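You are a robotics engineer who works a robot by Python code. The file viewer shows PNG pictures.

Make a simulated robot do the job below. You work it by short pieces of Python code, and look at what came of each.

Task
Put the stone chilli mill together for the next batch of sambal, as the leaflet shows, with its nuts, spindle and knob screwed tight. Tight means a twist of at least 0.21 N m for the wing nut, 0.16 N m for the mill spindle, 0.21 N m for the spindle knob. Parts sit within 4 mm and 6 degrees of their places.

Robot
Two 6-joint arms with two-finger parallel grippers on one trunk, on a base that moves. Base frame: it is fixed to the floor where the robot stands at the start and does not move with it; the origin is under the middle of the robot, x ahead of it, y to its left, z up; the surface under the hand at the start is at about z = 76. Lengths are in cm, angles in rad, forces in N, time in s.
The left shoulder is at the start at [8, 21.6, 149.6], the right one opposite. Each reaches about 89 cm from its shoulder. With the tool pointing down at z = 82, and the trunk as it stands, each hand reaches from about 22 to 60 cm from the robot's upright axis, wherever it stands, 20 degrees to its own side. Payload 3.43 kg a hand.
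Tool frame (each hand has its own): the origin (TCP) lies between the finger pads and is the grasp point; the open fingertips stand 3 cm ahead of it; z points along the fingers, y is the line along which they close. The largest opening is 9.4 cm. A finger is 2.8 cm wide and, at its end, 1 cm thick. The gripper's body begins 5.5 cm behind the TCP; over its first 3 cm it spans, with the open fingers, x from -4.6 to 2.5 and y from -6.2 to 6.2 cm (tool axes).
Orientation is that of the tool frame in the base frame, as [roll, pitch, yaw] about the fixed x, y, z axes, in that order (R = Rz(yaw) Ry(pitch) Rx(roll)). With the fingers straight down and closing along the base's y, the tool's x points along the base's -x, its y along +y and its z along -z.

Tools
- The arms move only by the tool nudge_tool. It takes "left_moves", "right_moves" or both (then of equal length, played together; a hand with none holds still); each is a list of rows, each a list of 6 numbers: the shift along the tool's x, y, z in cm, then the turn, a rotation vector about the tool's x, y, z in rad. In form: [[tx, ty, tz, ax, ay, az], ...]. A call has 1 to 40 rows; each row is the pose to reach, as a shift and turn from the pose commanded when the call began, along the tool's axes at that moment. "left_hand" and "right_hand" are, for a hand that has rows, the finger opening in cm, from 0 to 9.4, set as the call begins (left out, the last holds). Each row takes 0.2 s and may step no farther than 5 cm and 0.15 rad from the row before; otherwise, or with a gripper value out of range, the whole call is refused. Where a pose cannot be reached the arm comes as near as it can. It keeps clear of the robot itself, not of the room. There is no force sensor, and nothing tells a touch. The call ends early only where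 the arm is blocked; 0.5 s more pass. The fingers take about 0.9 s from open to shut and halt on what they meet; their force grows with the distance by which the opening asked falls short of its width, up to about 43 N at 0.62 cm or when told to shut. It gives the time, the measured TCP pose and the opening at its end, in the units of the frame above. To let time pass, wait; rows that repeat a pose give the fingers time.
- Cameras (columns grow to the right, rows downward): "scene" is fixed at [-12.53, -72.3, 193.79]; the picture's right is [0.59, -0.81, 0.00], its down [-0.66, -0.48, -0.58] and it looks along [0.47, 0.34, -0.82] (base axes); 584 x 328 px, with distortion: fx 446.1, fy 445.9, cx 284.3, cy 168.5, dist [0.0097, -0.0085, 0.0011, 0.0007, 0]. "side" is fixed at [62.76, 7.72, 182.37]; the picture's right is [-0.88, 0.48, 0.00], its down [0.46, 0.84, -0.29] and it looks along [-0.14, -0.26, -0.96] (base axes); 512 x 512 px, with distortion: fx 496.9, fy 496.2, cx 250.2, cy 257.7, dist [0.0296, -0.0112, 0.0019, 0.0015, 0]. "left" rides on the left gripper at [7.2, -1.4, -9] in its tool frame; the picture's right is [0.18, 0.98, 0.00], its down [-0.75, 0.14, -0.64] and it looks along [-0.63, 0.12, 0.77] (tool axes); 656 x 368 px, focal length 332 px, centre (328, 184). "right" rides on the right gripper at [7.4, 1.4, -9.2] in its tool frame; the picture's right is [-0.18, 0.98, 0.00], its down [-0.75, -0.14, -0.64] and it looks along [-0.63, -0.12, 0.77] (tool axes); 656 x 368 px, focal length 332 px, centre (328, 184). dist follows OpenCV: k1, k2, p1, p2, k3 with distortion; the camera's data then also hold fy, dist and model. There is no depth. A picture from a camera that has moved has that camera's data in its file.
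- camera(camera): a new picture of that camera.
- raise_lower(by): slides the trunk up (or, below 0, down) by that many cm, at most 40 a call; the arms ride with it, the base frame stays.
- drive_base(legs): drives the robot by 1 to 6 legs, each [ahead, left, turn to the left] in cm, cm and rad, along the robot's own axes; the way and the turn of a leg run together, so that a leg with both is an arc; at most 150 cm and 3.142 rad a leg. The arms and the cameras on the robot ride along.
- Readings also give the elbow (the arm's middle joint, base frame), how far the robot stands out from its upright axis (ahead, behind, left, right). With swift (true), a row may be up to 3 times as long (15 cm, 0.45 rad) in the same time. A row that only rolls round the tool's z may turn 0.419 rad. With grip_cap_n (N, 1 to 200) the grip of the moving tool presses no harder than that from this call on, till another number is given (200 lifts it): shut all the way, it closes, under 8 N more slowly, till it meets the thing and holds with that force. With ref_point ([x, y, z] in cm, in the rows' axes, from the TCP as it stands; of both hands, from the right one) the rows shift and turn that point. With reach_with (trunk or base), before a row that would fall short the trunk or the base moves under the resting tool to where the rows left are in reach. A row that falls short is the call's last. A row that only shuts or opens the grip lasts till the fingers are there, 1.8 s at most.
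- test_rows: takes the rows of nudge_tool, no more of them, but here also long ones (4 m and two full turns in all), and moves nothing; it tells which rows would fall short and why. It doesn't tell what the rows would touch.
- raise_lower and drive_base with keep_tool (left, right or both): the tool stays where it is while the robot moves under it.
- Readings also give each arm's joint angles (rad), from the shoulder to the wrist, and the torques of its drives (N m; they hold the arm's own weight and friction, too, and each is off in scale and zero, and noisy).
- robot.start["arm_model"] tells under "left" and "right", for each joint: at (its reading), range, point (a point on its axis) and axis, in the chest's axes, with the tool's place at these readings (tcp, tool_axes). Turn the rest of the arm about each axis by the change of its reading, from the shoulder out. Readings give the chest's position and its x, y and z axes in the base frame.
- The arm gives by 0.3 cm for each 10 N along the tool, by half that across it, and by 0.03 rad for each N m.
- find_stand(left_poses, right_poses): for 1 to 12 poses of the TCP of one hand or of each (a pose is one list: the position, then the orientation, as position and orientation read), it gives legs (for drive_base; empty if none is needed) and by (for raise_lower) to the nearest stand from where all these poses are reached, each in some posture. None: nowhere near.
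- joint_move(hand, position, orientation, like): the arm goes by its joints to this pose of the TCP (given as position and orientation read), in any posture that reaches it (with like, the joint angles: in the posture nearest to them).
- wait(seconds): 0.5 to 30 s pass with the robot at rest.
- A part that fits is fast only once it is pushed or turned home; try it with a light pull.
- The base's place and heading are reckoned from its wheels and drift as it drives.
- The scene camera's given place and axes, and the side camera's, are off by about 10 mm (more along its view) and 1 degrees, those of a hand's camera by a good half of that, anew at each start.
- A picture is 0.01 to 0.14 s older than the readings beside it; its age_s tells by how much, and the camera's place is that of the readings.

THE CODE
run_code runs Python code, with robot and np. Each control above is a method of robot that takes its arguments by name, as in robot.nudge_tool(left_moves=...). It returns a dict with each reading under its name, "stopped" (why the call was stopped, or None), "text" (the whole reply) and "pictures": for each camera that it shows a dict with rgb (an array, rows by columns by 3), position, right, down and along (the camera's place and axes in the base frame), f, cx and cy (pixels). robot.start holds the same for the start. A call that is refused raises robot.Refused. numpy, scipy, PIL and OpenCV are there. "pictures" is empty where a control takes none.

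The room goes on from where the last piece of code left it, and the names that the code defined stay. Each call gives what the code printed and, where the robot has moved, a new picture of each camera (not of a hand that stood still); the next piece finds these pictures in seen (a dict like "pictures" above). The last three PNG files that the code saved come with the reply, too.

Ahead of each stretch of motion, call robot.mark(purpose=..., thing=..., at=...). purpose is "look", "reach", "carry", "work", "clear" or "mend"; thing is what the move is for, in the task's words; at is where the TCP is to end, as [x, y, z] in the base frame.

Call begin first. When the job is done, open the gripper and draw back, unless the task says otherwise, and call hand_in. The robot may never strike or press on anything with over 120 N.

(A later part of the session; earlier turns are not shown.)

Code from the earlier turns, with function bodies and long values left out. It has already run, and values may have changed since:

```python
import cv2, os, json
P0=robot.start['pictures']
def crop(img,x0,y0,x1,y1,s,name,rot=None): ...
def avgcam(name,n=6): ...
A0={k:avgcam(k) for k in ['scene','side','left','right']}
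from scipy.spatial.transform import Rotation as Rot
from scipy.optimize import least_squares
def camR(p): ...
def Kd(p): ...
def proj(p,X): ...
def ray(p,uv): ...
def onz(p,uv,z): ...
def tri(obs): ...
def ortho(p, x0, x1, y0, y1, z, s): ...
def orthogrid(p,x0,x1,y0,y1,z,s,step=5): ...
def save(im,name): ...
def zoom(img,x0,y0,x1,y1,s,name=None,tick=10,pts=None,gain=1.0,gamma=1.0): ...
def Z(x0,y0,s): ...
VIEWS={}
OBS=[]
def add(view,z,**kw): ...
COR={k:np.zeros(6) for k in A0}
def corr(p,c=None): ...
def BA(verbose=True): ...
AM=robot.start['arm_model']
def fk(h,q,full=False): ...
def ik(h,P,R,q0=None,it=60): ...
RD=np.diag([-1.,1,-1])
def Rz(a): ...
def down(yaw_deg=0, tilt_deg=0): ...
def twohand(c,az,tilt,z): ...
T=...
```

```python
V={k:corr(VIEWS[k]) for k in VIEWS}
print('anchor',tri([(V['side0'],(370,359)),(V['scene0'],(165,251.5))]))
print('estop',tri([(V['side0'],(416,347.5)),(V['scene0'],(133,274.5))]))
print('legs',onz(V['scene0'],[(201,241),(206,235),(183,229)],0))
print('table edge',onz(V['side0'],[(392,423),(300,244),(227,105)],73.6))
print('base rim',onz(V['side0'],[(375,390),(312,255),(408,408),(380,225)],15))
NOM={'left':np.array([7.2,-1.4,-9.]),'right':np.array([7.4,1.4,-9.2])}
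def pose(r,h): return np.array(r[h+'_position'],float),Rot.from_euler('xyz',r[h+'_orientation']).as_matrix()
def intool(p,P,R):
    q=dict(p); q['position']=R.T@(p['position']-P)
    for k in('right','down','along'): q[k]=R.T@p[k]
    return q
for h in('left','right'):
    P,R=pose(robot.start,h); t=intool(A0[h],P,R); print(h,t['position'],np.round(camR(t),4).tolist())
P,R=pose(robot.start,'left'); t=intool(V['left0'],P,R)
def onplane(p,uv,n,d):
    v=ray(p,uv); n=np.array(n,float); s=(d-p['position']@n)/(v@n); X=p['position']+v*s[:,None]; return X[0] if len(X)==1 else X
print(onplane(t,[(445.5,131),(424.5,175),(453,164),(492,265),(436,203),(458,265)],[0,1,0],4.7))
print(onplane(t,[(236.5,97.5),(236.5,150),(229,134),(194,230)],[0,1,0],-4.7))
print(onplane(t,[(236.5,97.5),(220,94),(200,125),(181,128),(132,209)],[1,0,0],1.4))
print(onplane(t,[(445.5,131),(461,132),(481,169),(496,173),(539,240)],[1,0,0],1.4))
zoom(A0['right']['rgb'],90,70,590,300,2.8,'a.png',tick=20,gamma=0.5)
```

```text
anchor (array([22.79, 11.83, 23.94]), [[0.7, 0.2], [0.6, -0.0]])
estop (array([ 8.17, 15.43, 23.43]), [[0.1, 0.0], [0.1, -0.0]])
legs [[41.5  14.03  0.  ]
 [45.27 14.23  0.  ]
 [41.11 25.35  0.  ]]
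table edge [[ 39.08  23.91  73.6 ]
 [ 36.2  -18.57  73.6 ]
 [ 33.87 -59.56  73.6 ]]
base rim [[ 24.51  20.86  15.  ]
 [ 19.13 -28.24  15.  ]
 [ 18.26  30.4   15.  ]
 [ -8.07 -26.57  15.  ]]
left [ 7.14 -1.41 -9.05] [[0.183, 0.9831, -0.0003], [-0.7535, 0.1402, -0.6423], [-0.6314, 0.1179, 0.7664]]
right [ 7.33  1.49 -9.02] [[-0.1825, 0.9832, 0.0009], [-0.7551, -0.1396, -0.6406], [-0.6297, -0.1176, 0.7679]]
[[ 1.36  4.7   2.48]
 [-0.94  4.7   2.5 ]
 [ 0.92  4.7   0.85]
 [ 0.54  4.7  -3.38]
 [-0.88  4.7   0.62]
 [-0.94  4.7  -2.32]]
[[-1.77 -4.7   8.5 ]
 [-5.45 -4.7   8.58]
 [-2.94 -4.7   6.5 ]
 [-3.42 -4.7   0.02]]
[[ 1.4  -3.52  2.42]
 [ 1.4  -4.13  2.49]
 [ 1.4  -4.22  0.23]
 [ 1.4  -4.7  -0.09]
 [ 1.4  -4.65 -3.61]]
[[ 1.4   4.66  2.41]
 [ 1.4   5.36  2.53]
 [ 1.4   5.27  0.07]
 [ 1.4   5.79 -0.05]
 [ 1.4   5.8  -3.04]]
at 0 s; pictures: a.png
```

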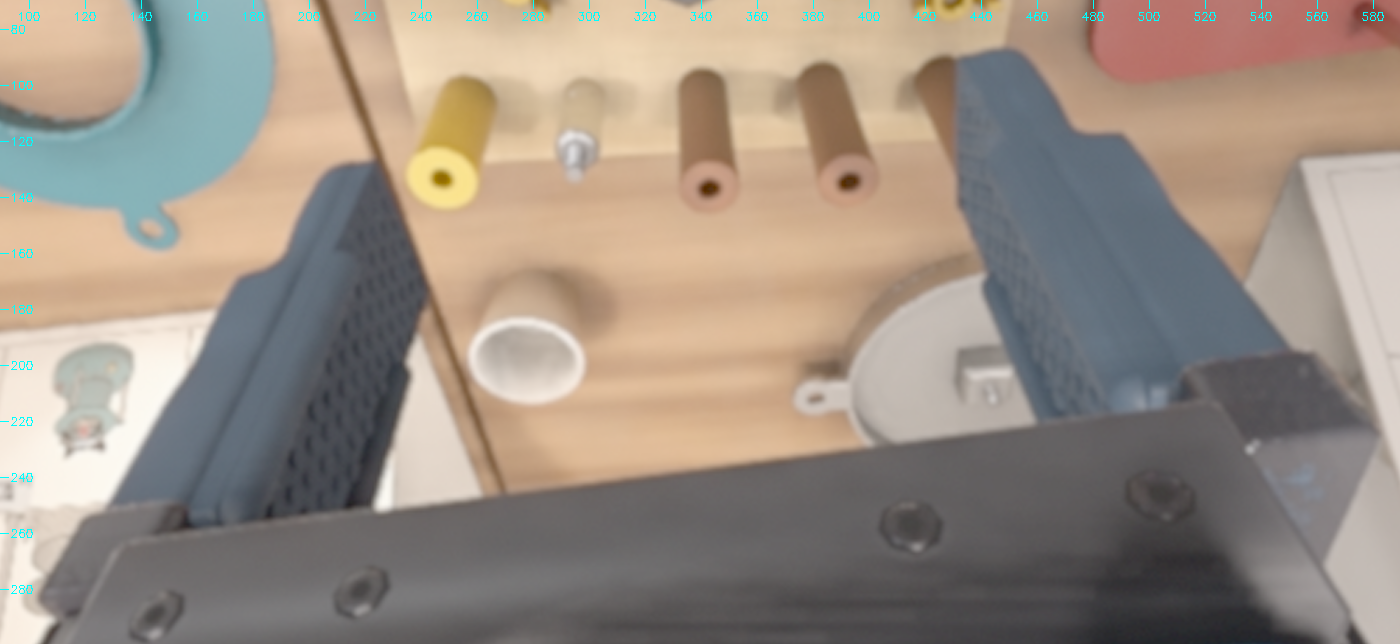

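```python
def eul(R): return Rot.from_matrix(R).as_euler('xyz').tolist()
for bx,by,cz in[(13,-15,134),(13,-15,142),(13,-15,149.5)]:
    print('base',bx,by,cz)
    for h,P,R in T:
        q,e=ik(h,np.array(P)-[bx,by,cz],R); el=fk(h,q,True)[2][3]+[bx,by,cz]
        print('  ',h[0],np.array(P),'ok ' if e<.05 else 'NO ',q[[0,1,3,4,5,6]],el) if cz==142 or (cz==134 and P[0]>65) or (cz>145 and P[2]>94) else None
r=robot.find_stand(right_poses=[list(map(float,P))+eul(R) for h,P,R in T if h=='right'][2:11]+[list(map(float,P))+eul(R) for h,P,R in T if h=='right'][12:15],left_poses=[list(map(float,P))+eul(R) for h,P,R in T if h=='left'])
print(r['text'])
```

```text
base 13 -15 134
   r [ 76.1 -35.6  77.5] ok  [-0.02  0.63  0.77  0.   -1.4  -1.55] [ 45.43 -36.13 107.04]
   r [ 73.  -35.6  92. ] ok  [-0.02  0.52  1.43  0.   -1.94 -1.55] [ 42.08 -36.17 104.35]
   r [ 67.6 -58.7  78. ] ok  [ 0.44  0.48  1.04  0.   -1.53 -0.44] [ 39.09 -45.16 103.62]
base 13 -15 142
   r [ 76.1 -35.6  77.5] NO  [-0.02  0.69  0.43  0.   -1.13 -1.55] [ 46.97 -36.11 116.52]
   r [ 73.  -35.6  92. ] ok  [-0.02  0.48  1.23  0.   -1.71 -1.55] [ 41.04 -36.19 111.63]
   r [ 67.6 -58.7  78. ] ok  [ 0.44  0.62  0.54  0.   -1.16 -0.44] [ 42.67 -46.86 114.65]
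   r [ 58 -38  82] ok  [ 0.04  0.04  1.53  0.   -1.58 -0.04] [ 26.25 -36.76 105.98]
   r [ 58.3 -20.7  95. ] ok  [-0.4   0.17  1.79  0.   -1.96  0.4 ] [ 29.95 -32.74 106.93]
   r [50.5 -6.  95. ] ok  [-0.8   0.22  1.72  0.   -1.94  0.8 ] [ 29.   -28.25 107.48]
   r [ 41.5 -20.   95. ] ok  [-0.68 -0.21  2.21  0.   -1.99  0.68] [ 17.78 -39.12 105.82]
   r [ 41.5 -20.   82. ] ok  [-0.68 -0.25  1.83  0.   -1.58  0.68] [ 16.77 -39.94 106.  ]
   r [ 38.5 -58.   78. ] ok  [ 0.89 -0.2   1.65 -0.   -1.46 -0.89] [ 18.79 -33.89 105.76]
   r [ 41 -40  82] ok  [ 0.17 -0.42  1.95  0.   -1.53 -0.17] [  9.86 -34.64 107.38]
   r [ 41 -40  97] NO  [ 0.17 -0.38  2.4   0.   -2.01 -0.17] [ 11.26 -34.88 106.95]
   r [ 50 -19 106] NO  [-0.54  0.16  2.25  0.   -2.01  0.54] [ 29.17 -31.6  106.88]
   l [58.6  14.94 77.34] ok  [ 0.39  0.19  1.16  0.32 -1.49 -2.01] [ 30.65  10.54 107.12]
   r [58.6   1.46 77.34] ok  [-0.69  0.51  0.67  0.32 -0.98 -1.04] [ 37.02 -23.33 112.11]
   l [45.5  18.74 77.34] ok  [ 0.66 -0.09  1.49  0.27 -1.62 -2.25] [ 21.32   6.86 105.59]
   r [45.5   5.26 77.34] ok  [-0.96  0.25  1.07  0.23 -1.05 -0.7 ] [ 28.26 -26.21 107.86]
   l [50.   -8.86 86.34] ok  [-0.28 -0.15  1.84  0.33 -1.58 -1.27] [ 19.29   7.07 105.63]
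   r [ 50.   -22.34  86.34] ok  [-0.24 -0.16  1.84  0.34 -1.6  -1.3 ] [ 18.96 -37.05 105.65]
   l [50.   -8.86 95.34] ok  [-0.28 -0.11  2.09  0.35 -1.85 -1.17] [ 20.54   6.7  105.59]
   r [ 50.   -22.34  95.34] ok  [-0.24 -0.12  2.1   0.35 -1.87 -1.21] [ 20.22 -36.74 105.6 ]
base 13 -15 149.5
   r [ 58.3 -20.7  95. ] ok  [-0.4   0.14  1.59  0.   -1.73  0.4 ] [ 28.9  -33.19 114.13]
   r [50.5 -6.  95. ] ok  [-0.8   0.19  1.52  0.   -1.71  0.8 ] [ 28.29 -28.98 114.65]
   r [ 41.5 -20.   95. ] ok  [-0.68 -0.25  2.    0.   -1.75  0.68] [ 16.66 -40.02 113.52]
   r [ 41 -40  97] ok  [ 0.17 -0.42  2.19  0.   -1.77 -0.17] [  9.59 -34.6  114.97]
   r [ 50 -19 106] NO  [-0.54  0.03  2.08  0.   -2.01  0.54] [ 25.08 -34.07 113.41]
   l [50.   -8.86 95.34] ok  [-0.28 -0.15  1.88  0.34 -1.63 -1.25] [ 19.33   7.06 113.12]
   r [ 50.   -22.34  95.34] ok  [-0.24 -0.16  1.89  0.34 -1.64 -1.29] [ 19.   -37.04 113.15]
legs: None
by: None
at 0 s; pictures: scene, side
```

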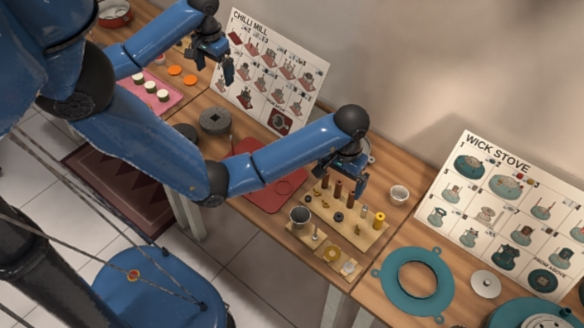

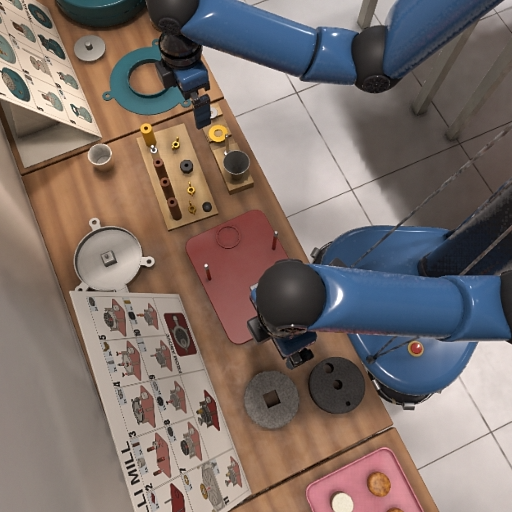

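```python
LAST=dict(robot.start); LOG=[]
def upd(r):
    for k,v in r.items():
        if k not in('pictures',): LAST[k]=v
    LOG.append({k:v for k,v in r.items() if k not in('pictures','text')})
    if r.get('stopped'): print('STOPPED',r['stopped'])
    return r
NV=[0]
def snap(cams,tag=None,n=4):
    NV[0]+=1; tag=tag or str(NV[0]); out=[]
    for c in cams:
        p=avgcam(c,n); p['cam']=c; p['drove']=True
        if c in('left','right'): p['tcp']=pose(LAST,c); p['w']=LAST[c+'_gripper_width']; p['q']=LAST[c+'_joint angles']
        VIEWS[c+tag]=p; out.append(c+tag)
    print('views',out); return out
robot.mark(purpose='reach',thing='cup',at=[58.7,-62.4,94.7])
r=upd(robot.drive_base(legs=[[13,-15,0]])); print(r['text'])
snap(['left','right'])
r=upd(robot.raise_lower(by=-8)); print(r['text'])
snap(['left','right','side','scene'])
```

```text
clock: 2.4
left_position: [66.06, -16.29, 108.3]
left_orientation: [3.141, -0.002, 3.14]
left_gripper_width: 9.41
left_joint angles: [-0.466, 0.482, 0.0, 1.515, 0.0, -1.997, 0.464]
left_joint torques: [-0.27, 17.81, -0.18, 6.24, -0.09, -0.27, 0.0]
left_elbow: [38.88, -2.55, 119.0]
right_position: [58.59, -62.53, 102.65]
right_orientation: [3.14, -0.002, 3.139]
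right_gripper_width: 9.42
right_joint angles: [0.6, 0.311, 0.0, 1.6, 0.0, -1.911, -0.6]
right_joint torques: [0.52, 14.37, -0.23, 6.26, -0.01, -0.11, 0.03]
right_elbow: [32.72, -44.89, 116.11]
trunk travel left (down, up): [-82.7, 1.3]
robot x, y, heading: [12.72, -14.68, 0.001]
stands out: [58.5, 41.1, 37.3, 53.7]
chest position: [13.07, -15.01, 149.51]
chest axes: [[1.0, -0.0014, -0.0012], [0.0014, 1.0, 0.0012], [0.0012, -0.0012, 1.0]]
views ['left1', 'right1']
clock: 4.0
left_position: [65.93, -16.19, 100.43]
left_orientation: [-3.141, 0.0, 3.14]
left_gripper_width: 9.41
left_joint angles: [-0.464, 0.48, 0.0, 1.51, 0.0, -1.99, 0.464]
left_joint torques: [-0.35, 17.24, -0.38, 6.22, -0.04, -0.02, 0.0]
left_elbow: [38.65, -2.03, 111.47]
right_position: [58.61, -62.49, 94.84]
right_orientation: [3.141, 0.0, 3.139]
right_gripper_width: 9.42
right_joint angles: [0.599, 0.311, 0.0, 1.593, 0.0, -1.904, -0.599]
right_joint torques: [0.48, 14.16, 0.3, 5.96, -0.05, 0.24, 0.07]
right_elbow: [33.4, -44.8, 108.6]
trunk travel left (down, up): [-74.7, 9.3]
robot x, y, heading: [12.7, -14.65, 0.001]
stands out: [58.4, 41.1, 37.3, 53.6]
chest position: [12.77, -15.03, 141.74]
chest axes: [[1.0, -0.0012, 0.0], [0.0012, 1.0, 0.0], [0.0, 0.0, 1.0]]
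views ['left2', 'right2', 'side2', 'scene2']
at 4 s; pictures: scene, right, left, side
```

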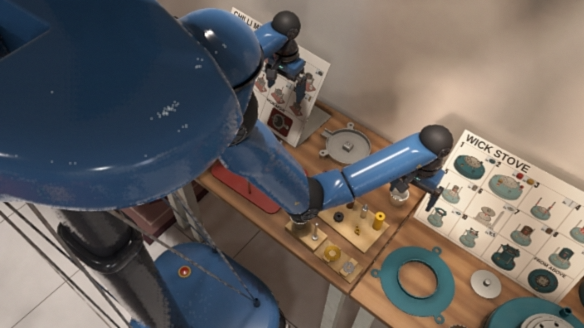

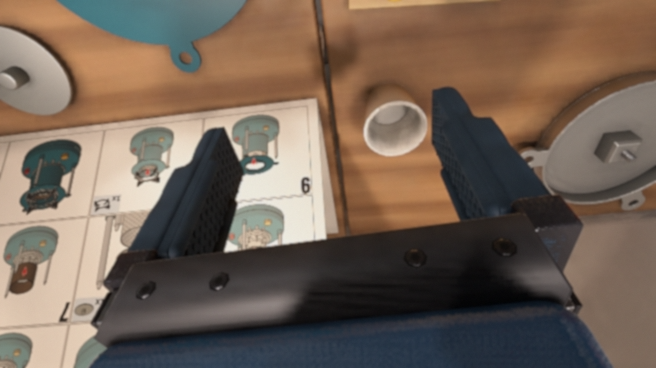

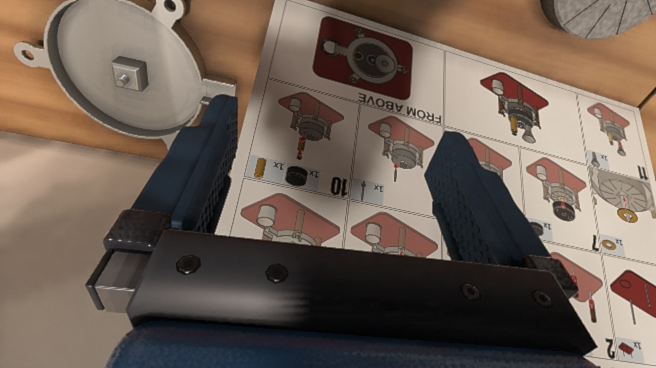

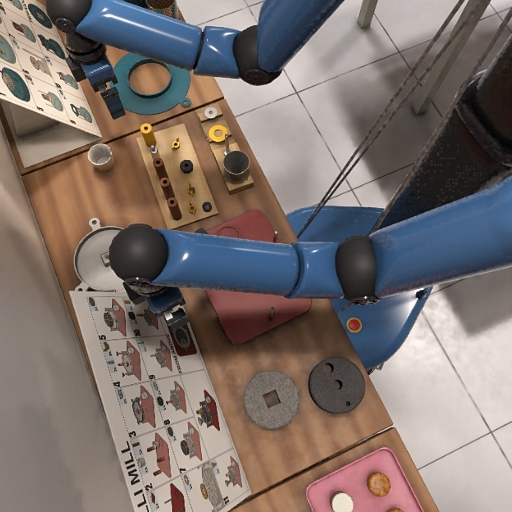

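```python
im=zoom(VIEWS['left2']['rgb'],220,0,656,260,3.2,None,tick=0,gamma=0.7); save(im[::-1,::-1].copy(),'a.png')
zoom(VIEWS['left2']['rgb'],0,0,260,170,5.4,'b.png',gamma=0.85)
zoom(VIEWS['right2']['rgb'],290,0,656,230,3.8,'c.png',gamma=0.85)
```

```text
at 4 s; pictures: a.png, b.png, c.png
```

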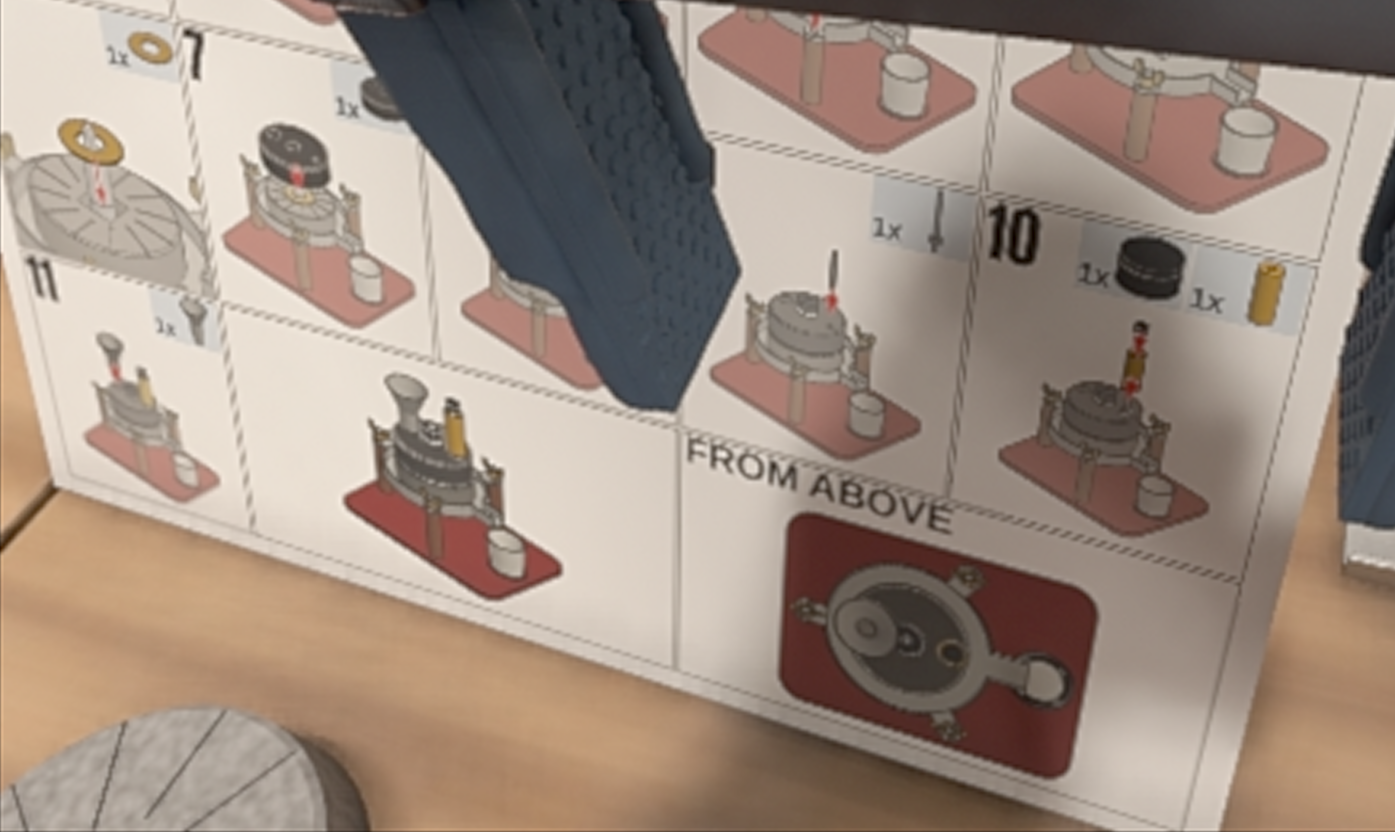

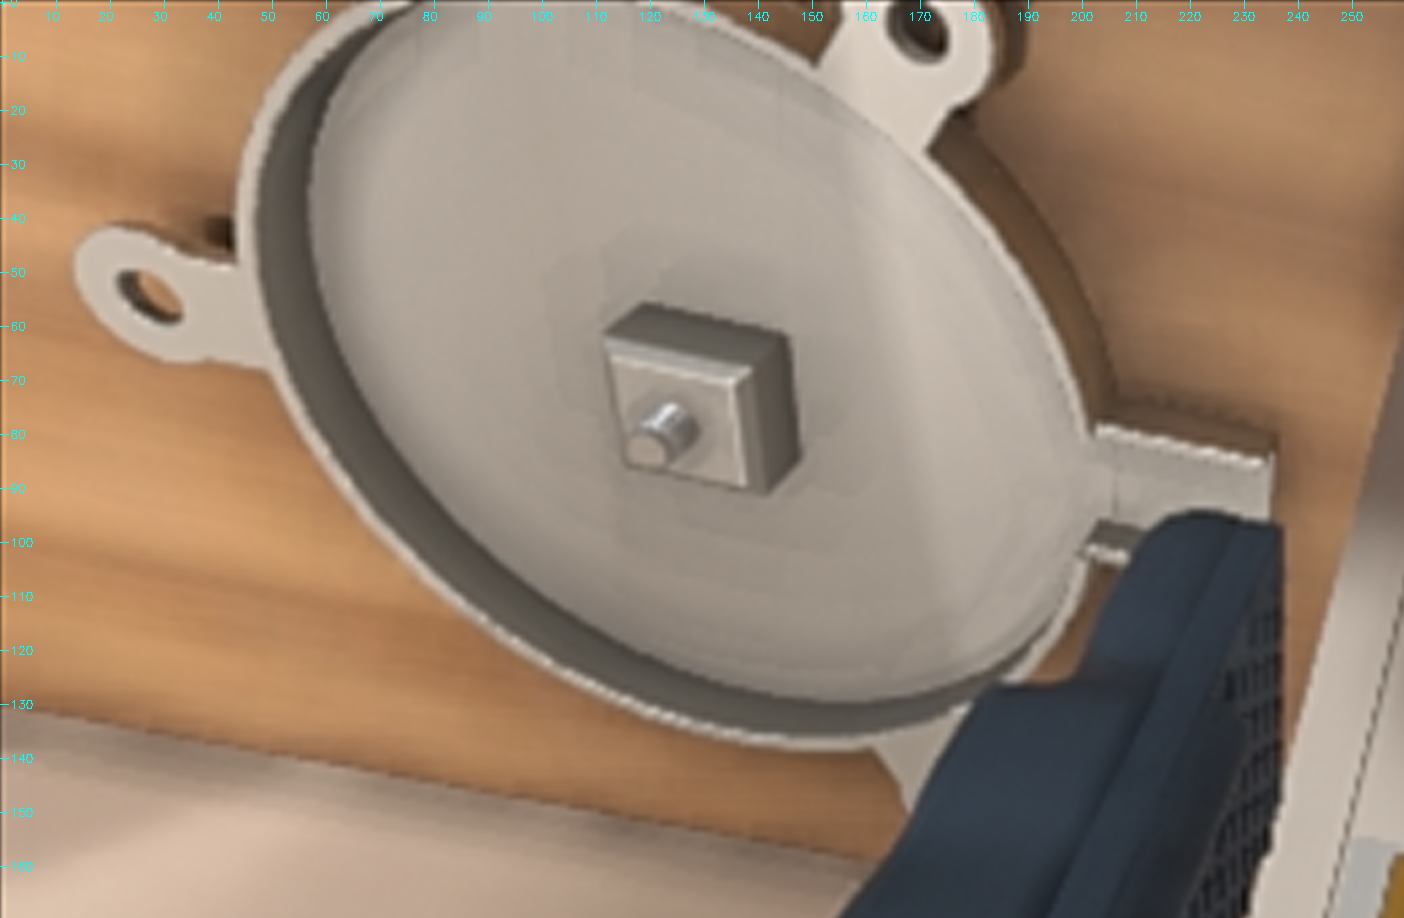

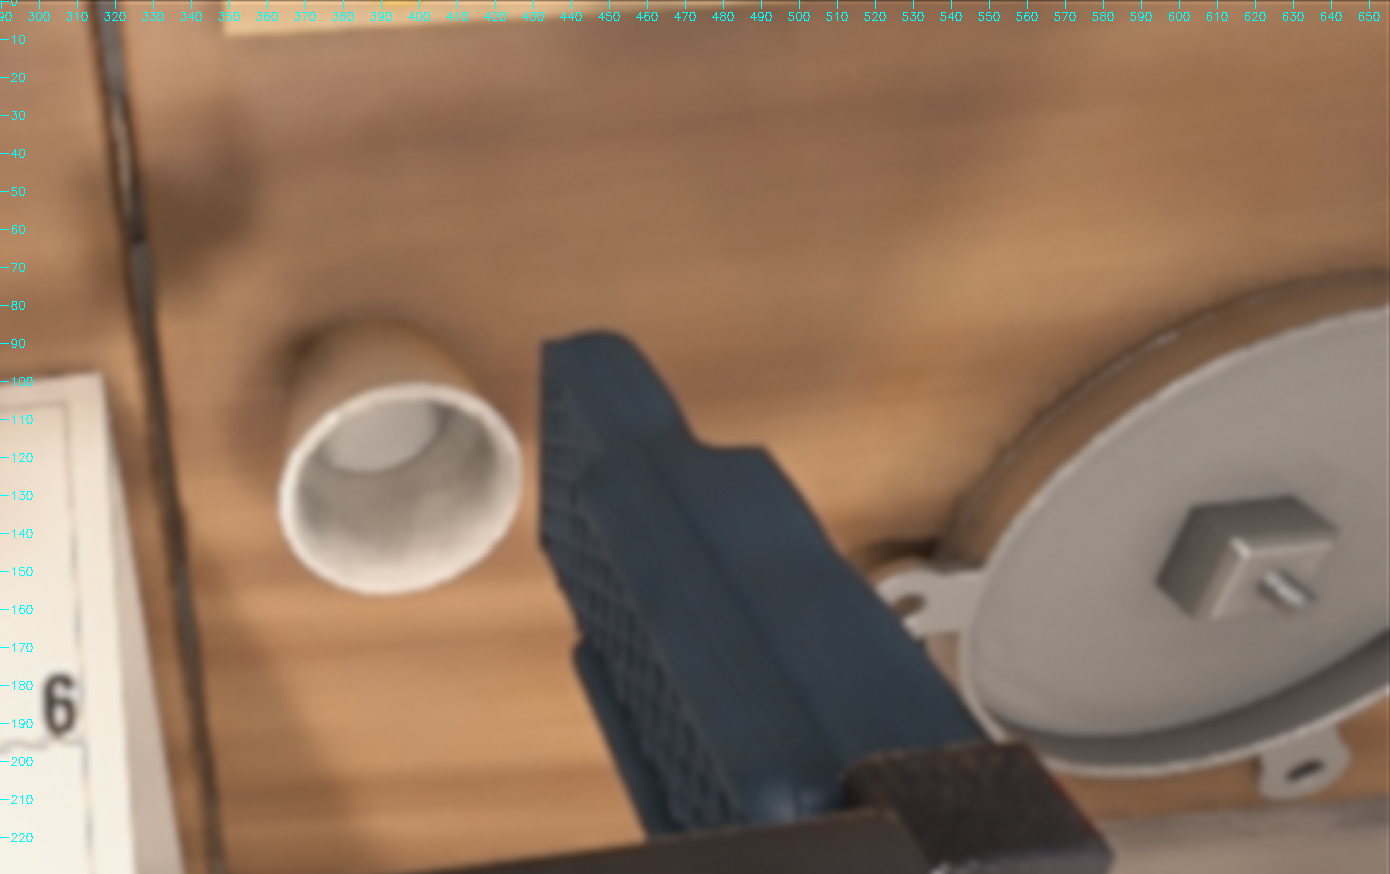

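```python
for h in('left','right'):
    VIEWS[h+'0']['tcp']=pose(robot.start,h)
    for k in '012':
        p=VIEWS[h+k]; t=intool(p,*p['tcp']); print(h,k,np.round(t['position'],3),np.round(camR(t)[2],4),p['position'])
zoom(VIEWS['left1']['rgb'],0,0,330,200,4.2,'a.png',gamma=0.85)
zoom(VIEWS['right1']['rgb'],270,0,656,200,3.6,'b.png',gamma=0.85)
z1=zoom(VIEWS['left2']['rgb'],200,80,260,170,6,None,gamma=0.55); z2=zoom(VIEWS['left2']['rgb'],410,115,470,205,6,None,gamma=0.55)
z3=zoom(VIEWS['right2']['rgb'],195,115,255,205,6,None,gamma=0.55); z4=zoom(VIEWS['right2']['rgb'],415,75,475,165,6,None,gamma=0.55)
save(np.hstack([z1,z2,z3,z4]),'c.png')
```

```text
left 0 [ 7.14 -1.41 -9.05] [-0.63  0.12  0.77] [ 45.98  -2.52 117.38]
left 1 [ 7.11 -1.53 -9.09] [-0.63  0.12  0.77] [ 58.97 -17.81 117.4 ]
left 2 [ 7.09 -1.37 -8.97] [-0.63  0.12  0.77] [ 58.84 -17.54 109.4 ]
right 0 [ 7.33  1.49 -9.02] [-0.63 -0.12  0.77] [ 38.37 -45.93 111.76]
right 1 [ 7.48  1.41 -9.11] [-0.63 -0.12  0.77] [ 51.13 -61.12 111.78]
right 2 [ 7.52  1.62 -9.01] [-0.63 -0.12  0.77] [ 51.09 -60.86 103.85]
at 4 s; pictures: a.png, b.png, c.png
```

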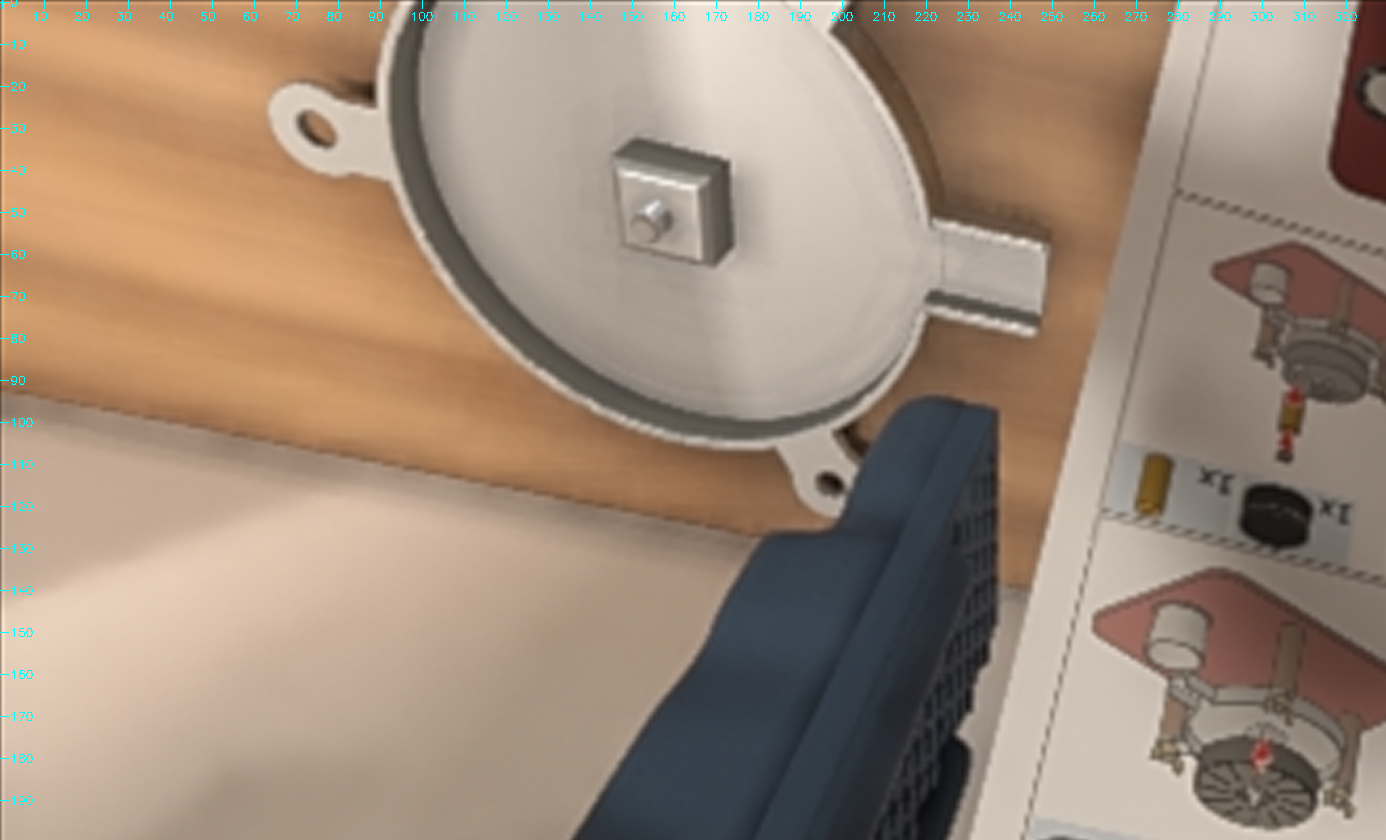

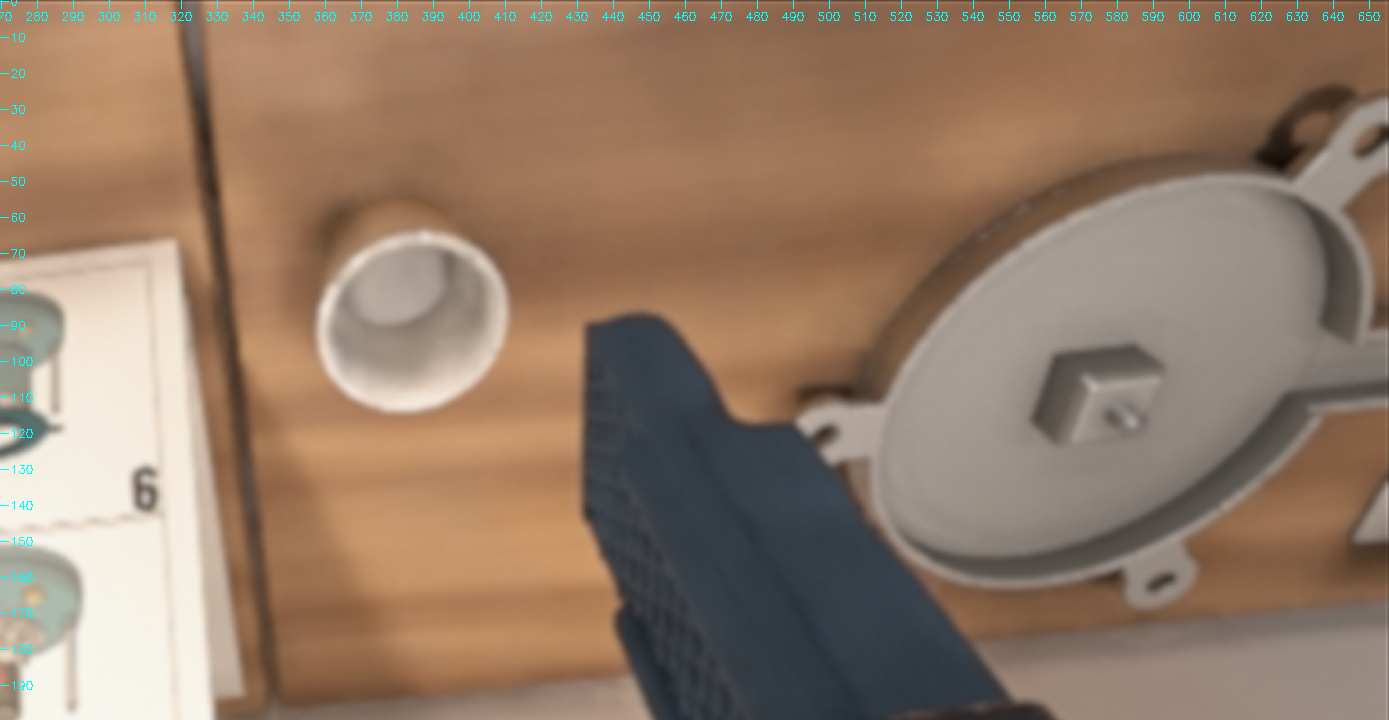

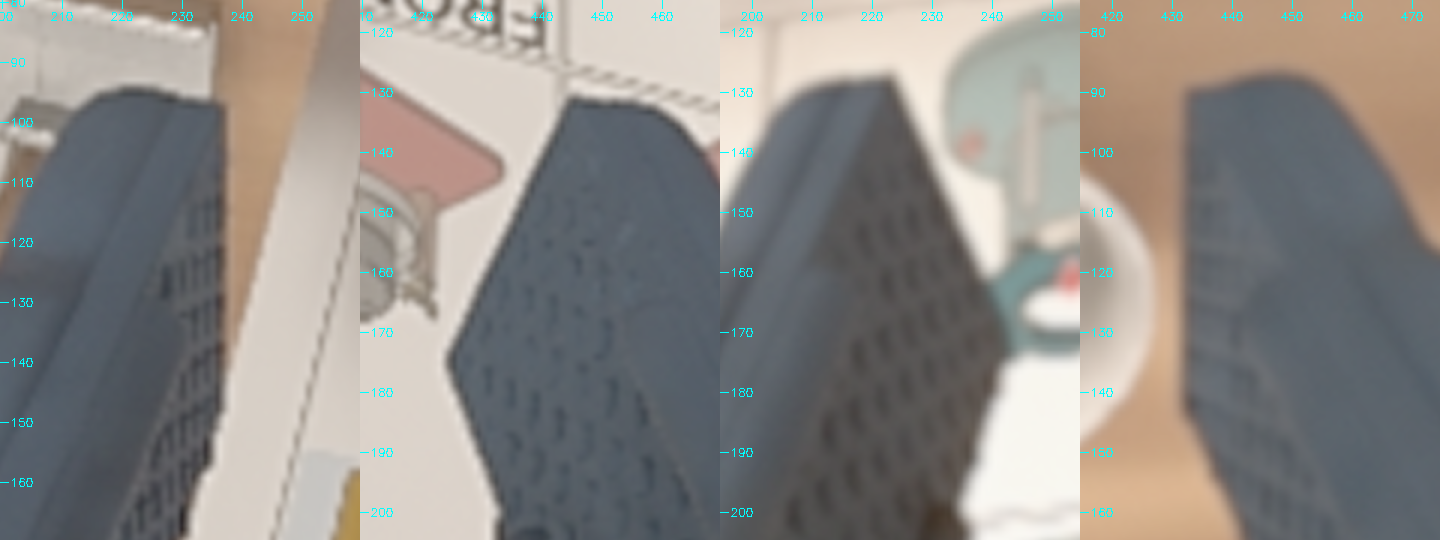

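```python
from scipy.ndimage import map_coordinates, gaussian_filter
from scipy.sparse import lil_matrix
def orth(R): U,S,Vt=np.linalg.svd(R); return U@Vt
NOMX={}
def nominal():
    for h in('left','right'):
        ts=[intool(p,*p['tcp']) for p in VIEWS.values() if p['cam']==h and 'tcp' in p]
        NOMX[h]=(np.mean([t['position'] for t in ts],0),orth(np.mean([camR(t) for t in ts],0)))
nominal()
def fused(p):
    t,C=NOMX[p['cam']]; P1,R1=p['tcp']; R2=orth(camR(p)).T@C; R=orth(R1+R2); P2=p['position']-R@t
    return (P1+P2)/2,R
HE={h:np.r_[NOMX[h][0],Rot.from_matrix(NOMX[h][1]).as_rotvec()] for h in NOMX}; HE0={h:HE[h].copy() for h in HE}
DRIFT=np.zeros(3); DV={}
def toolpose(v,dv=None,drift=None):
    p=VIEWS[v]
    if 'fz' not in p: p['fz']=fused(p)
    P,R=p['fz']; dv=DV.get(v,np.zeros(6)) if dv is None else dv; drift=DRIFT if drift is None else drift
    if not p.get('drove'): Q=Rz(drift[2]); P=Q@P+[drift[0],drift[1],0]; R=Q@R
    return P+dv[:3],Rot.from_rotvec(dv[3:]).as_matrix()@R
def handcam(p,P,R,he):
    q=dict(p); q['position']=P+R@he[:3]; q['right'],q['down'],q['along']=Rot.from_rotvec(he[3:]).as_matrix()@R.T; return q
def cam(v):
    p=VIEWS[v]
    if p['cam'] in HE: return handcam(p,*toolpose(v),HE[p['cam']])
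    return corr(p)
def camT(v): return handcam(VIEWS[v],np.zeros(3),np.eye(3),HE[VIEWS[v]['cam']])
FING=[('left',(1,-1),9.41,(237.2,96.9)),('left',(1,1),9.41,(444.6,130.8)),('left',(-1,1),9.41,(423.9,174.9)),
      ('right',(1,-1),9.41,(223.4,127.1)),('right',(-1,-1),9.41,(243.1,172.1)),('right',(1,1),9.41,(431.9,89.8)),('right',(-1,1),9.41,(431.9,142.9))]
FP=np.array([1.3,3.0,0.0]); PTS={}
def BA2(verbose=True,fw=0.7,show=None):
    global DRIFT,FP
    cnt={}
    for o in OBS: cnt.setdefault(o[1],set()).add(o[0])
    names=sorted(n for n in cnt if len(cnt[n])>1); ob=[o for o in OBS if o[1] in names]
    vs=sorted({o[0] for o in ob}); hv=[v for v in vs if VIEWS[v]['cam'] in HE]
    X0=np.array([PTS[n] if n in PTS else tri([(cam(o[0]),o[2]) for o in ob if o[1]==n])[0] for n in names])
    byv={v:([names.index(o[1]) for o in ob if o[0]==v],np.array([o[2] for o in ob if o[0]==v]),np.array([(o[3] if len(o)>3 else .35) for o in ob if o[0]==v])) for v in vs}
    n0=30; n1=n0+6*len(hv)
    def f(x):
        C={'scene':x[0:6],'side':x[6:12]}; H={'left':x[12:18],'right':x[18:24]}; dr=x[24:27]; fp=x[27:30]; X=x[n1:].reshape(-1,3); r=[]
        for v in vs:
            p=VIEWS[v]; c=p['cam']
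            q=corr(p,C[c]) if c in C else handcam(p,*toolpose(v,x[n0+6*hv.index(v):][:6],dr),H[c])
            i,uv,sg=byv[v]; r.append(((proj(q,X[i])-uv)/sg[:,None]).ravel())
        for h,s,w,uv in FING:
            q=handcam(VIEWS[h+'0'],np.zeros(3),np.eye(3),H[h]); r.append((proj(q,[s[0]*fp[0],s[1]*(w/2+fp[2]),fp[1]])[0]-uv)/fw)
        for c in C: r.append(C[c]/np.array([1.2]*3+[.017]*3))
        for h in H: r.append((H[h]-HE0[h])/np.array([.6]*3+[.012]*3))
        r.append(dr/[.5,.5,.01]); r.append((fp-[1.33,3,0])/[.1,.06,.1])
        r.append(x[n0:n1]/np.tile([.04]*3+[.0006]*3,len(hv)))
        return np.concatenate(r)
    x0=np.r_[COR['scene'],COR['side'],HE['left'],HE['right'],DRIFT,FP,np.concatenate([DV.get(v,np.zeros(6)) for v in hv]),X0.ravel()]
    s=least_squares(f,x0,loss='soft_l1',f_scale=2.5,x_scale='jac',max_nfev=40); x=s.x
    COR['scene'],COR['side'],HE['left'],HE['right'],DRIFT,FP=x[0:6],x[6:12],x[12:18],x[18:24],x[24:27],x[27:30]
    for i,v in enumerate(hv): DV[v]=x[n0+6*i:][:6]
    PTS.update(zip(names,x[n1:].reshape(-1,3)))
    try: sd=np.sqrt(np.diag(np.linalg.inv(s.jac.T@s.jac)))
    except: sd=np.zeros(len(x))
    if verbose:
        for i,h in enumerate(('left','right')): print(h,HE[h][:3],'+-',sd[12+6*i:][:3],np.degrees(HE[h][3:]-HE0[h][3:]),'+-',np.degrees(sd[15+6*i:][:3]))
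        print('drift',DRIFT*[1,1,57.3],'finger',FP); k=0; bad=[]
        for v in vs:
            i,uv,sg=byv[v]; e=s.fun[k:k+2*len(i)].reshape(-1,2); k+=2*len(i)
            bad+=[(v,names[j],np.round(ee*g,1).tolist()) for j,ee,g in zip(i,e,sg) if np.abs(ee).max()>2.5]
        print('bad',bad,'rms',s.fun[:k].std()); print('fing',s.fun[k:k+2*len(FING)]*fw)
        for j,n in enumerate(names):
            if show is None or n in show: print(n,PTS[n],sd[n1+3*j:][:3],end=' | ')
        print()
add('left2',Z(0,0,5.4),lugR=(150,297),lugN=(918,33),stud=(648,446))
add('left1',Z(0,0,4.2),lugR=(316,128),lugF=(830,484),stud=(646,229))
add('right2',Z(290,0,3.8),lugF=(1304,771),stud=(1302,598),stv=(103,373),bFR=(224,35),lugR=(908,605))
add('right1',Z(270,0,3.6),lugR=(825,433),lugF=(1161,583),lugN=(1373,143),stud=(1135,420),stv=(177,240))
add('scene0',Z(275,160,9),stv=(1244,510)); add('side0',Z(60,90,5.5),stv=(229,264))
# edge tools
def circ(c,r,n=48,a0=0,a1=360,R=None):
    a=np.radians(np.linspace(a0,a1,n,endpoint=(a1-a0<360))); d=np.c_[np.cos(a),np.sin(a),0*a]; t=np.c_[-np.sin(a),np.cos(a),0*a]
    if R is not None: d=d@R.T; t=t@R.T
    return np.array(c,float)+r*d,t
def line(a,b,n=12):
    a=np.array(a,float); b=np.array(b,float); s=np.linspace(0,1,n)[:,None]; return a+(b-a)*s,np.tile((b-a)/np.linalg.norm(b-a),(n,1))
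def sil(p,c,r,l0,l1,n=12,ax=(0,0,1),sides=(1,-1)):
    ax=np.array(ax,float); ax/=np.linalg.norm(ax); c=np.array(c,float); d=p['position']-c; d-=ax*(d@ax); D=np.linalg.norm(d); d/=D; e=np.cross(ax,d); out=[]
    for s in sides:
        o=r*(r/D*d+s*np.sqrt(1-(r/D)**2)*e); out.append(line(c+o+ax*l0,c+o+ax*l1,n))
    return cat(out)
def cat(L): return np.vstack([l[0] for l in L]),np.vstack([l[1] for l in L])
def azim(p,c): d=p['position']-np.array(c); return np.degrees(np.arctan2(d[1],d[0]))
def findedge(img,uv,nr,w):
    s=np.arange(-w-1.5,w+1.51,.25); tg=np.c_[-nr[:,1],nr[:,0]]; prof=0
    for o in(-.7,0,.7):
        xy=uv[:,None,:]+s[None,:,None]*nr[:,None,:]+o*tg[:,None,:]
        prof=prof+np.stack([map_coordinates(img[...,c],[xy[...,1],xy[...,0]],order=1,mode='nearest') for c in range(3)],-1)/3
    g=np.linalg.norm(prof[:,4:]-prof[:,:-4],axis=-1); sc=s[2:-2]; off=np.zeros(len(uv)); st=np.zeros(len(uv))
    for i in range(len(uv)):
        gi=g[i]; pk=[k for k in range(1,len(gi)-1) if gi[k]>=gi[k-1] and gi[k]>gi[k+1] and abs(sc[k])<=w]
        if not pk or not(1<uv[i,0]<img.shape[1]-2 and 1<uv[i,1]<img.shape[0]-2): continue
        k=max(pk,key=lambda k:gi[k]*np.exp(-.5*(sc[k]/(w*.9))**2)); a,b=max(k-4,0),min(k+5,len(gi)); ww=np.clip(gi[a:b]-.6*gi[k],0,None)
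        off[i]=(ww@sc[a:b])/ww.sum(); st[i]=gi[k]
    return off,st
def fit(cams,model,x0,ws=(4,2.5,1.5,1.2),thr=3,prior=None,ret=False):
    x=np.array(x0,float); imgs=[gaussian_filter(c['rgb'].astype(np.float32),(.5,.5,0)) for c in cams]
    for w in ws:
        D=[]
        for i,(c,im) in enumerate(zip(cams,imgs)):
            X,Tn=model(x,c,i); uv=proj(c,X); t=proj(c,X+.01*Tn)-uv; t/=np.linalg.norm(t,axis=1,keepdims=True); nr=np.c_[t[:,1],-t[:,0]]
            off,st=findedge(im,uv,nr,w); D.append((uv+off[:,None]*nr,nr,(st>thr)*np.minimum(1,np.sqrt(st/15))))
        def f(y):
            r=[((proj(c,model(y,c,i)[0])-D[i][0])*D[i][1]).sum(1)*D[i][2] for i,c in enumerate(cams)]
            if prior is not None: r.append(.3*(y-np.array(x0))/np.array(prior))
            return np.concatenate(r)
        s=least_squares(f,x,loss='cauchy',f_scale=.35 if w<2 else .8); x=s.x
    wt=np.concatenate([d[2] for d in D]); e=s.fun[:len(wt)][wt>0]; fit.info='n=%d/%d med=%.2f'%(len(e),len(wt),np.median(np.abs(e))); fit.D=D
    fit.uv=[proj(c,model(x,c,i)[0]) for i,c in enumerate(cams)]; fit.cams=cams
    return x
def fitshow(i=0,size=450,m=12,gamma=.8):
    uv=fit.uv[i]; c=(uv.min(0)+uv.max(0))/2; h=int((uv.max(0)-uv.min(0)).max()/2+m); x0,y0=int(c[0]-h),int(c[1]-h)
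    im=zoom(fit.cams[i]['rgb'],x0,y0,x0+2*h,y0+2*h,size/(2*h),None,tick=20,pts=[uv],gamma=gamma); return cv2.resize(im,(size,size))
def tile(L,name,cols=3):
    L=list(L)
    while len(L)%cols and len(L)>cols: L.append(np.zeros_like(L[0]))
    save(np.vstack([np.hstack(L[i:i+cols]) for i in range(0,len(L),cols)]),name)
BA2()
```

```text
left [ 8.09 -2.09 -9.78] +- [0.16 0.06 0.26] [ 0.84  0.21 -0.44] +- [0.21 0.21 0.11]
right [ 7.98  1.35 -9.93] +- [0.16 0.07 0.26] [ 0.69  0.2  -0.21] +- [0.26 0.23 0.11]
drift [ 0.1   0.21 -0.08] finger [ 1.31  3.01 -0.13]
bad [('right0', 'stud', [0.2, 1.0]), ('side0', 'stud', [0.3, -1.0])] rms 0.6457877427506811
fing [-0.3   0.59  0.34 -0.59 -0.14  0.11 -0.35 -0.26  0.44  0.03  0.39  0.37 -0.43 -0.36]
bFL [ 60.62 -35.68  75.99] [0.2  0.15 0.39] | bFR [ 57.26 -60.5   76.03] [0.19 0.08 0.36] | bNL [ 48.83 -33.98  76.05] [0.18 0.09 0.35] | bNR [ 45.4  -58.77  76.1 ] [0.18 0.12 0.37] | brass [ 39.57 -51.75  77.16] [0.18 0.12 0.37] | cup [ 66.43 -57.98  79.92] [0.22 0.1  0.33] | handle [ 54.56 -57.53  82.48] [0.19 0.1  0.33] | hop [ 40.98 -39.57  83.97] [0.17 0.11 0.35] | knob [ 50.05 -47.21  78.16] [0.18 0.08 0.35] | lfBR [ 64.93 -21.3   75.68] [0.21 0.09 0.35] | lfTR [ 80.02 -22.98 101.78] [0.22 0.09 0.29] | lugF [ 82.95 -31.59  77.48] [0.24 0.08 0.35] | lugN [ 67.41 -30.48  77.34] [0.21 0.08 0.34] | lugR [ 74.2  -44.53  77.39] [0.22 0.08 0.32] | nut1 [ 53.64 -37.35  77.12] [0.19 0.08 0.34] | nut2 [ 51.79 -41.62  77.13] [0.18 0.08 0.35] | nut3 [ 49.77 -53.8   77.18] [0.19 0.11 0.38] | or1 [67.25 27.62 77.16] [0.76 1.01 1.33] | or2 [68.17 36.43 76.57] [0.83 1.32 1.4 ] | pin [ 40.34 -45.24  85.95] [0.17 0.12 0.35] | postF [ 57.49 -21.    86.36] [0.18 0.08 0.31] | ring [ 49.56 -27.76  76.23] [0.19 0.11 0.37] | slB [ 56.63 -42.64  84.08] [0.19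 0.07 0.32] | slC [ 55.97 -47.62  84.03] [0.19 0.07 0.32] | spin [ 55.27 -52.55  82.6 ] [0.19 0.08 0.33] | sq1 [59.47  8.46 78.16] [0.22 0.15 0.38] | sq2 [59.21  5.75 78.09] [0.22 0.14 0.38] | sq3 [56.48  6.03 78.14] [0.21 0.14 0.38] | sq4 [56.74  8.72 78.16] [0.22 0.15 0.38] | stud [ 74.75 -35.53  78.81] [0.22 0.08 0.33] | stv [ 64.33 -64.59  75.6 ] [0.21 0.1  0.36] |
at 4 s; pictures: none, as the robot has not moved
```

```python
from scipy.spatial.transform import Slerp
CMD={h:toolpose(h+'2') for h in('left','right')}
print(CMD)
def plan(start,wps,v=3.5,w=.13,blend=4.,ease=True,roll=.3):
    # dense rounded path through waypoints [(P,R[,v])]; returns poses and cumulative 'time' in rows
    Ps=[np.array(start[0],float)]+[np.array(a[0],float) for a in wps]; Rs=[start[1]]+[a[1] for a in wps]; vs=[(a[2] if len(a)>2 else v) for a in wps]
    rv=[Rot.from_matrix(Rs[i].T@Rs[i+1]).as_rotvec() for i in range(len(wps))]
    L=[np.linalg.norm(Ps[i+1]-Ps[i]) for i in range(len(wps))]
    dur=np.array([max(L[i]/vs[i],np.linalg.norm(rv[i])/(roll if L[i]<.02 and np.linalg.norm(rv[i][:2])<2e-3 else w),1e-3) for i in range(len(wps))]); tk=np.r_[0,np.cumsum(dur)]
    def at(t):
        i=min(max(np.searchsorted(tk,t,side='right')-1,0),len(wps)-1); s=np.clip((t-tk[i])/dur[i],0,1)
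        return Ps[i]+(Ps[i+1]-Ps[i])*s,Rs[i]@Rot.from_rotvec(rv[i]*s).as_matrix()
    def sm(t):
        for i in range(1,len(wps)):
            a=min(dur[i-1]*.5,blend/max(L[i-1],1e-6)*dur[i-1]); b=min(dur[i]*.5,blend/max(L[i],1e-6)*dur[i])
            if tk[i]-a<t<tk[i]+b:
                s=(t-tk[i]+a)/(a+b); s=s if abs(a-b)<1e-9 else (a-np.sqrt(a*a+(b-a)*(a+b)*s))/(a-b)
                A,B=at(tk[i]-a),at(tk[i]+b); P=(1-s)**2*A[0]+2*s*(1-s)*Ps[i]+s*s*B[0]
                ra=Rot.from_matrix(Rs[i].T@A[1]).as_rotvec(); rb=Rot.from_matrix(Rs[i].T@B[1]).as_rotvec()
                return P,Rs[i]@Rot.from_rotvec((1-s)**2*ra+s*s*rb).as_matrix()
        return at(t)
    return sm,tk[-1]
def sample(sm,Tt,n,e=2.):
    e=min(e,n/2); vv=np.minimum(1,np.minimum(np.arange(n)+.5,n-np.arange(n)-.5)/e); s=np.cumsum(vv)/vv.sum()
    return [sm(x*Tt) for x in s]
def rows(h,poses):
    P0,R0=CMD[h]; return [np.r_[R0.T@(P-P0),Rot.from_matrix(R0.T@R).as_rotvec()].round(5).tolist() for P,R in poses]
def run(paths,hands={},test=False,**kw):
    a={h+'_moves':rows(h,p) for h,p in paths.items()}
    if test:
        r=robot.test_rows(**a); print(len(next(iter(a.values()))),'rows:',r['text']); return r
    a.update({h+'_hand':float(w) for h,w in hands.items()}); r=upd(robot.nudge_tool(**a,**kw))
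    for h,p in paths.items():
        CMD[h]=(p[-1][0].copy(),orth(p[-1][1])); P,R=pose(r,h)
        print(h,'t=%.1f'%r['clock'],'at',P,'err',P-CMD[h][0],'rot(mrad)',np.round(1e3*Rot.from_matrix(R@CMD[h][1].T).as_rotvec(),1),'w',r[h+'_gripper_width'],'tq',r[h+'_joint torques'],'chest',r['chest position'][2])
    extra=[l for l in r['text'].split('\n') if ':' not in l or l.split(':')[0] not in r]
    if extra: print(extra)
    return r
def go(right=None,left=None,rh=None,lh=None,test=False,hold=0,pre=0,cap=None,**kw):
    W={h:w for h,w in(('left',left),('right',right)) if w is not None}; pl={h:plan(CMD[h],w,**kw) for h,w in W.items()}
    Tt=max(p[1] for p in pl.values()); n=int(np.ceil(Tt+min(2,Tt)))
    paths={h:[CMD[h]]*pre+sample(*pl[h],n) for h in W}
    for h in paths: paths[h]+=[paths[h][-1]]*hold
    return run(paths,{h:w for h,w in(('left',lh),('right',rh)) if w is not None},test,**({'grip_cap_n':cap} if cap else {}))
def grip(h,w,cap=None,n=1):
    return run({h:[CMD[h]]*n},{h:w},**({'grip_cap_n':cap} if cap else {}))
def cupm(x,c,i): return circ(x[:3],x[3],48)
x=fit([cam(v) for v in('right0','right1','right2','side0','scene0')],cupm,list(PTS['cup'])+[2.7],ws=(1.5,1.2,1.)); print(x,fit.info)
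tile([fitshow(i) for i in range(5)],'a.png')
CUP=x
PARK=(np.array([49.5,9.5,92]),down(-90,30))
go(right=[([CUP[0],CUP[1],87.5],down(-90))],left=[([56,0,100],down(-50,15)),PARK],test=True)
```

```text
{'left': (array([ 65.96, -16.13, 100.39]), array([[-1.,  0., -0.],
       [ 0.,  1., -0.],
       [ 0., -0., -1.]])), 'right': (array([ 58.56, -62.47,  94.8 ]), array([[-1.,  0.,  0.],
       [ 0.,  1.,  0.],
       [-0.,  0., -1.]]))}
[ 66.47 -58.05  79.93   2.76] n=240/240 med=0.18
15 rows: every row is in reach
at 4 s; pictures: scene, side, a.png
```

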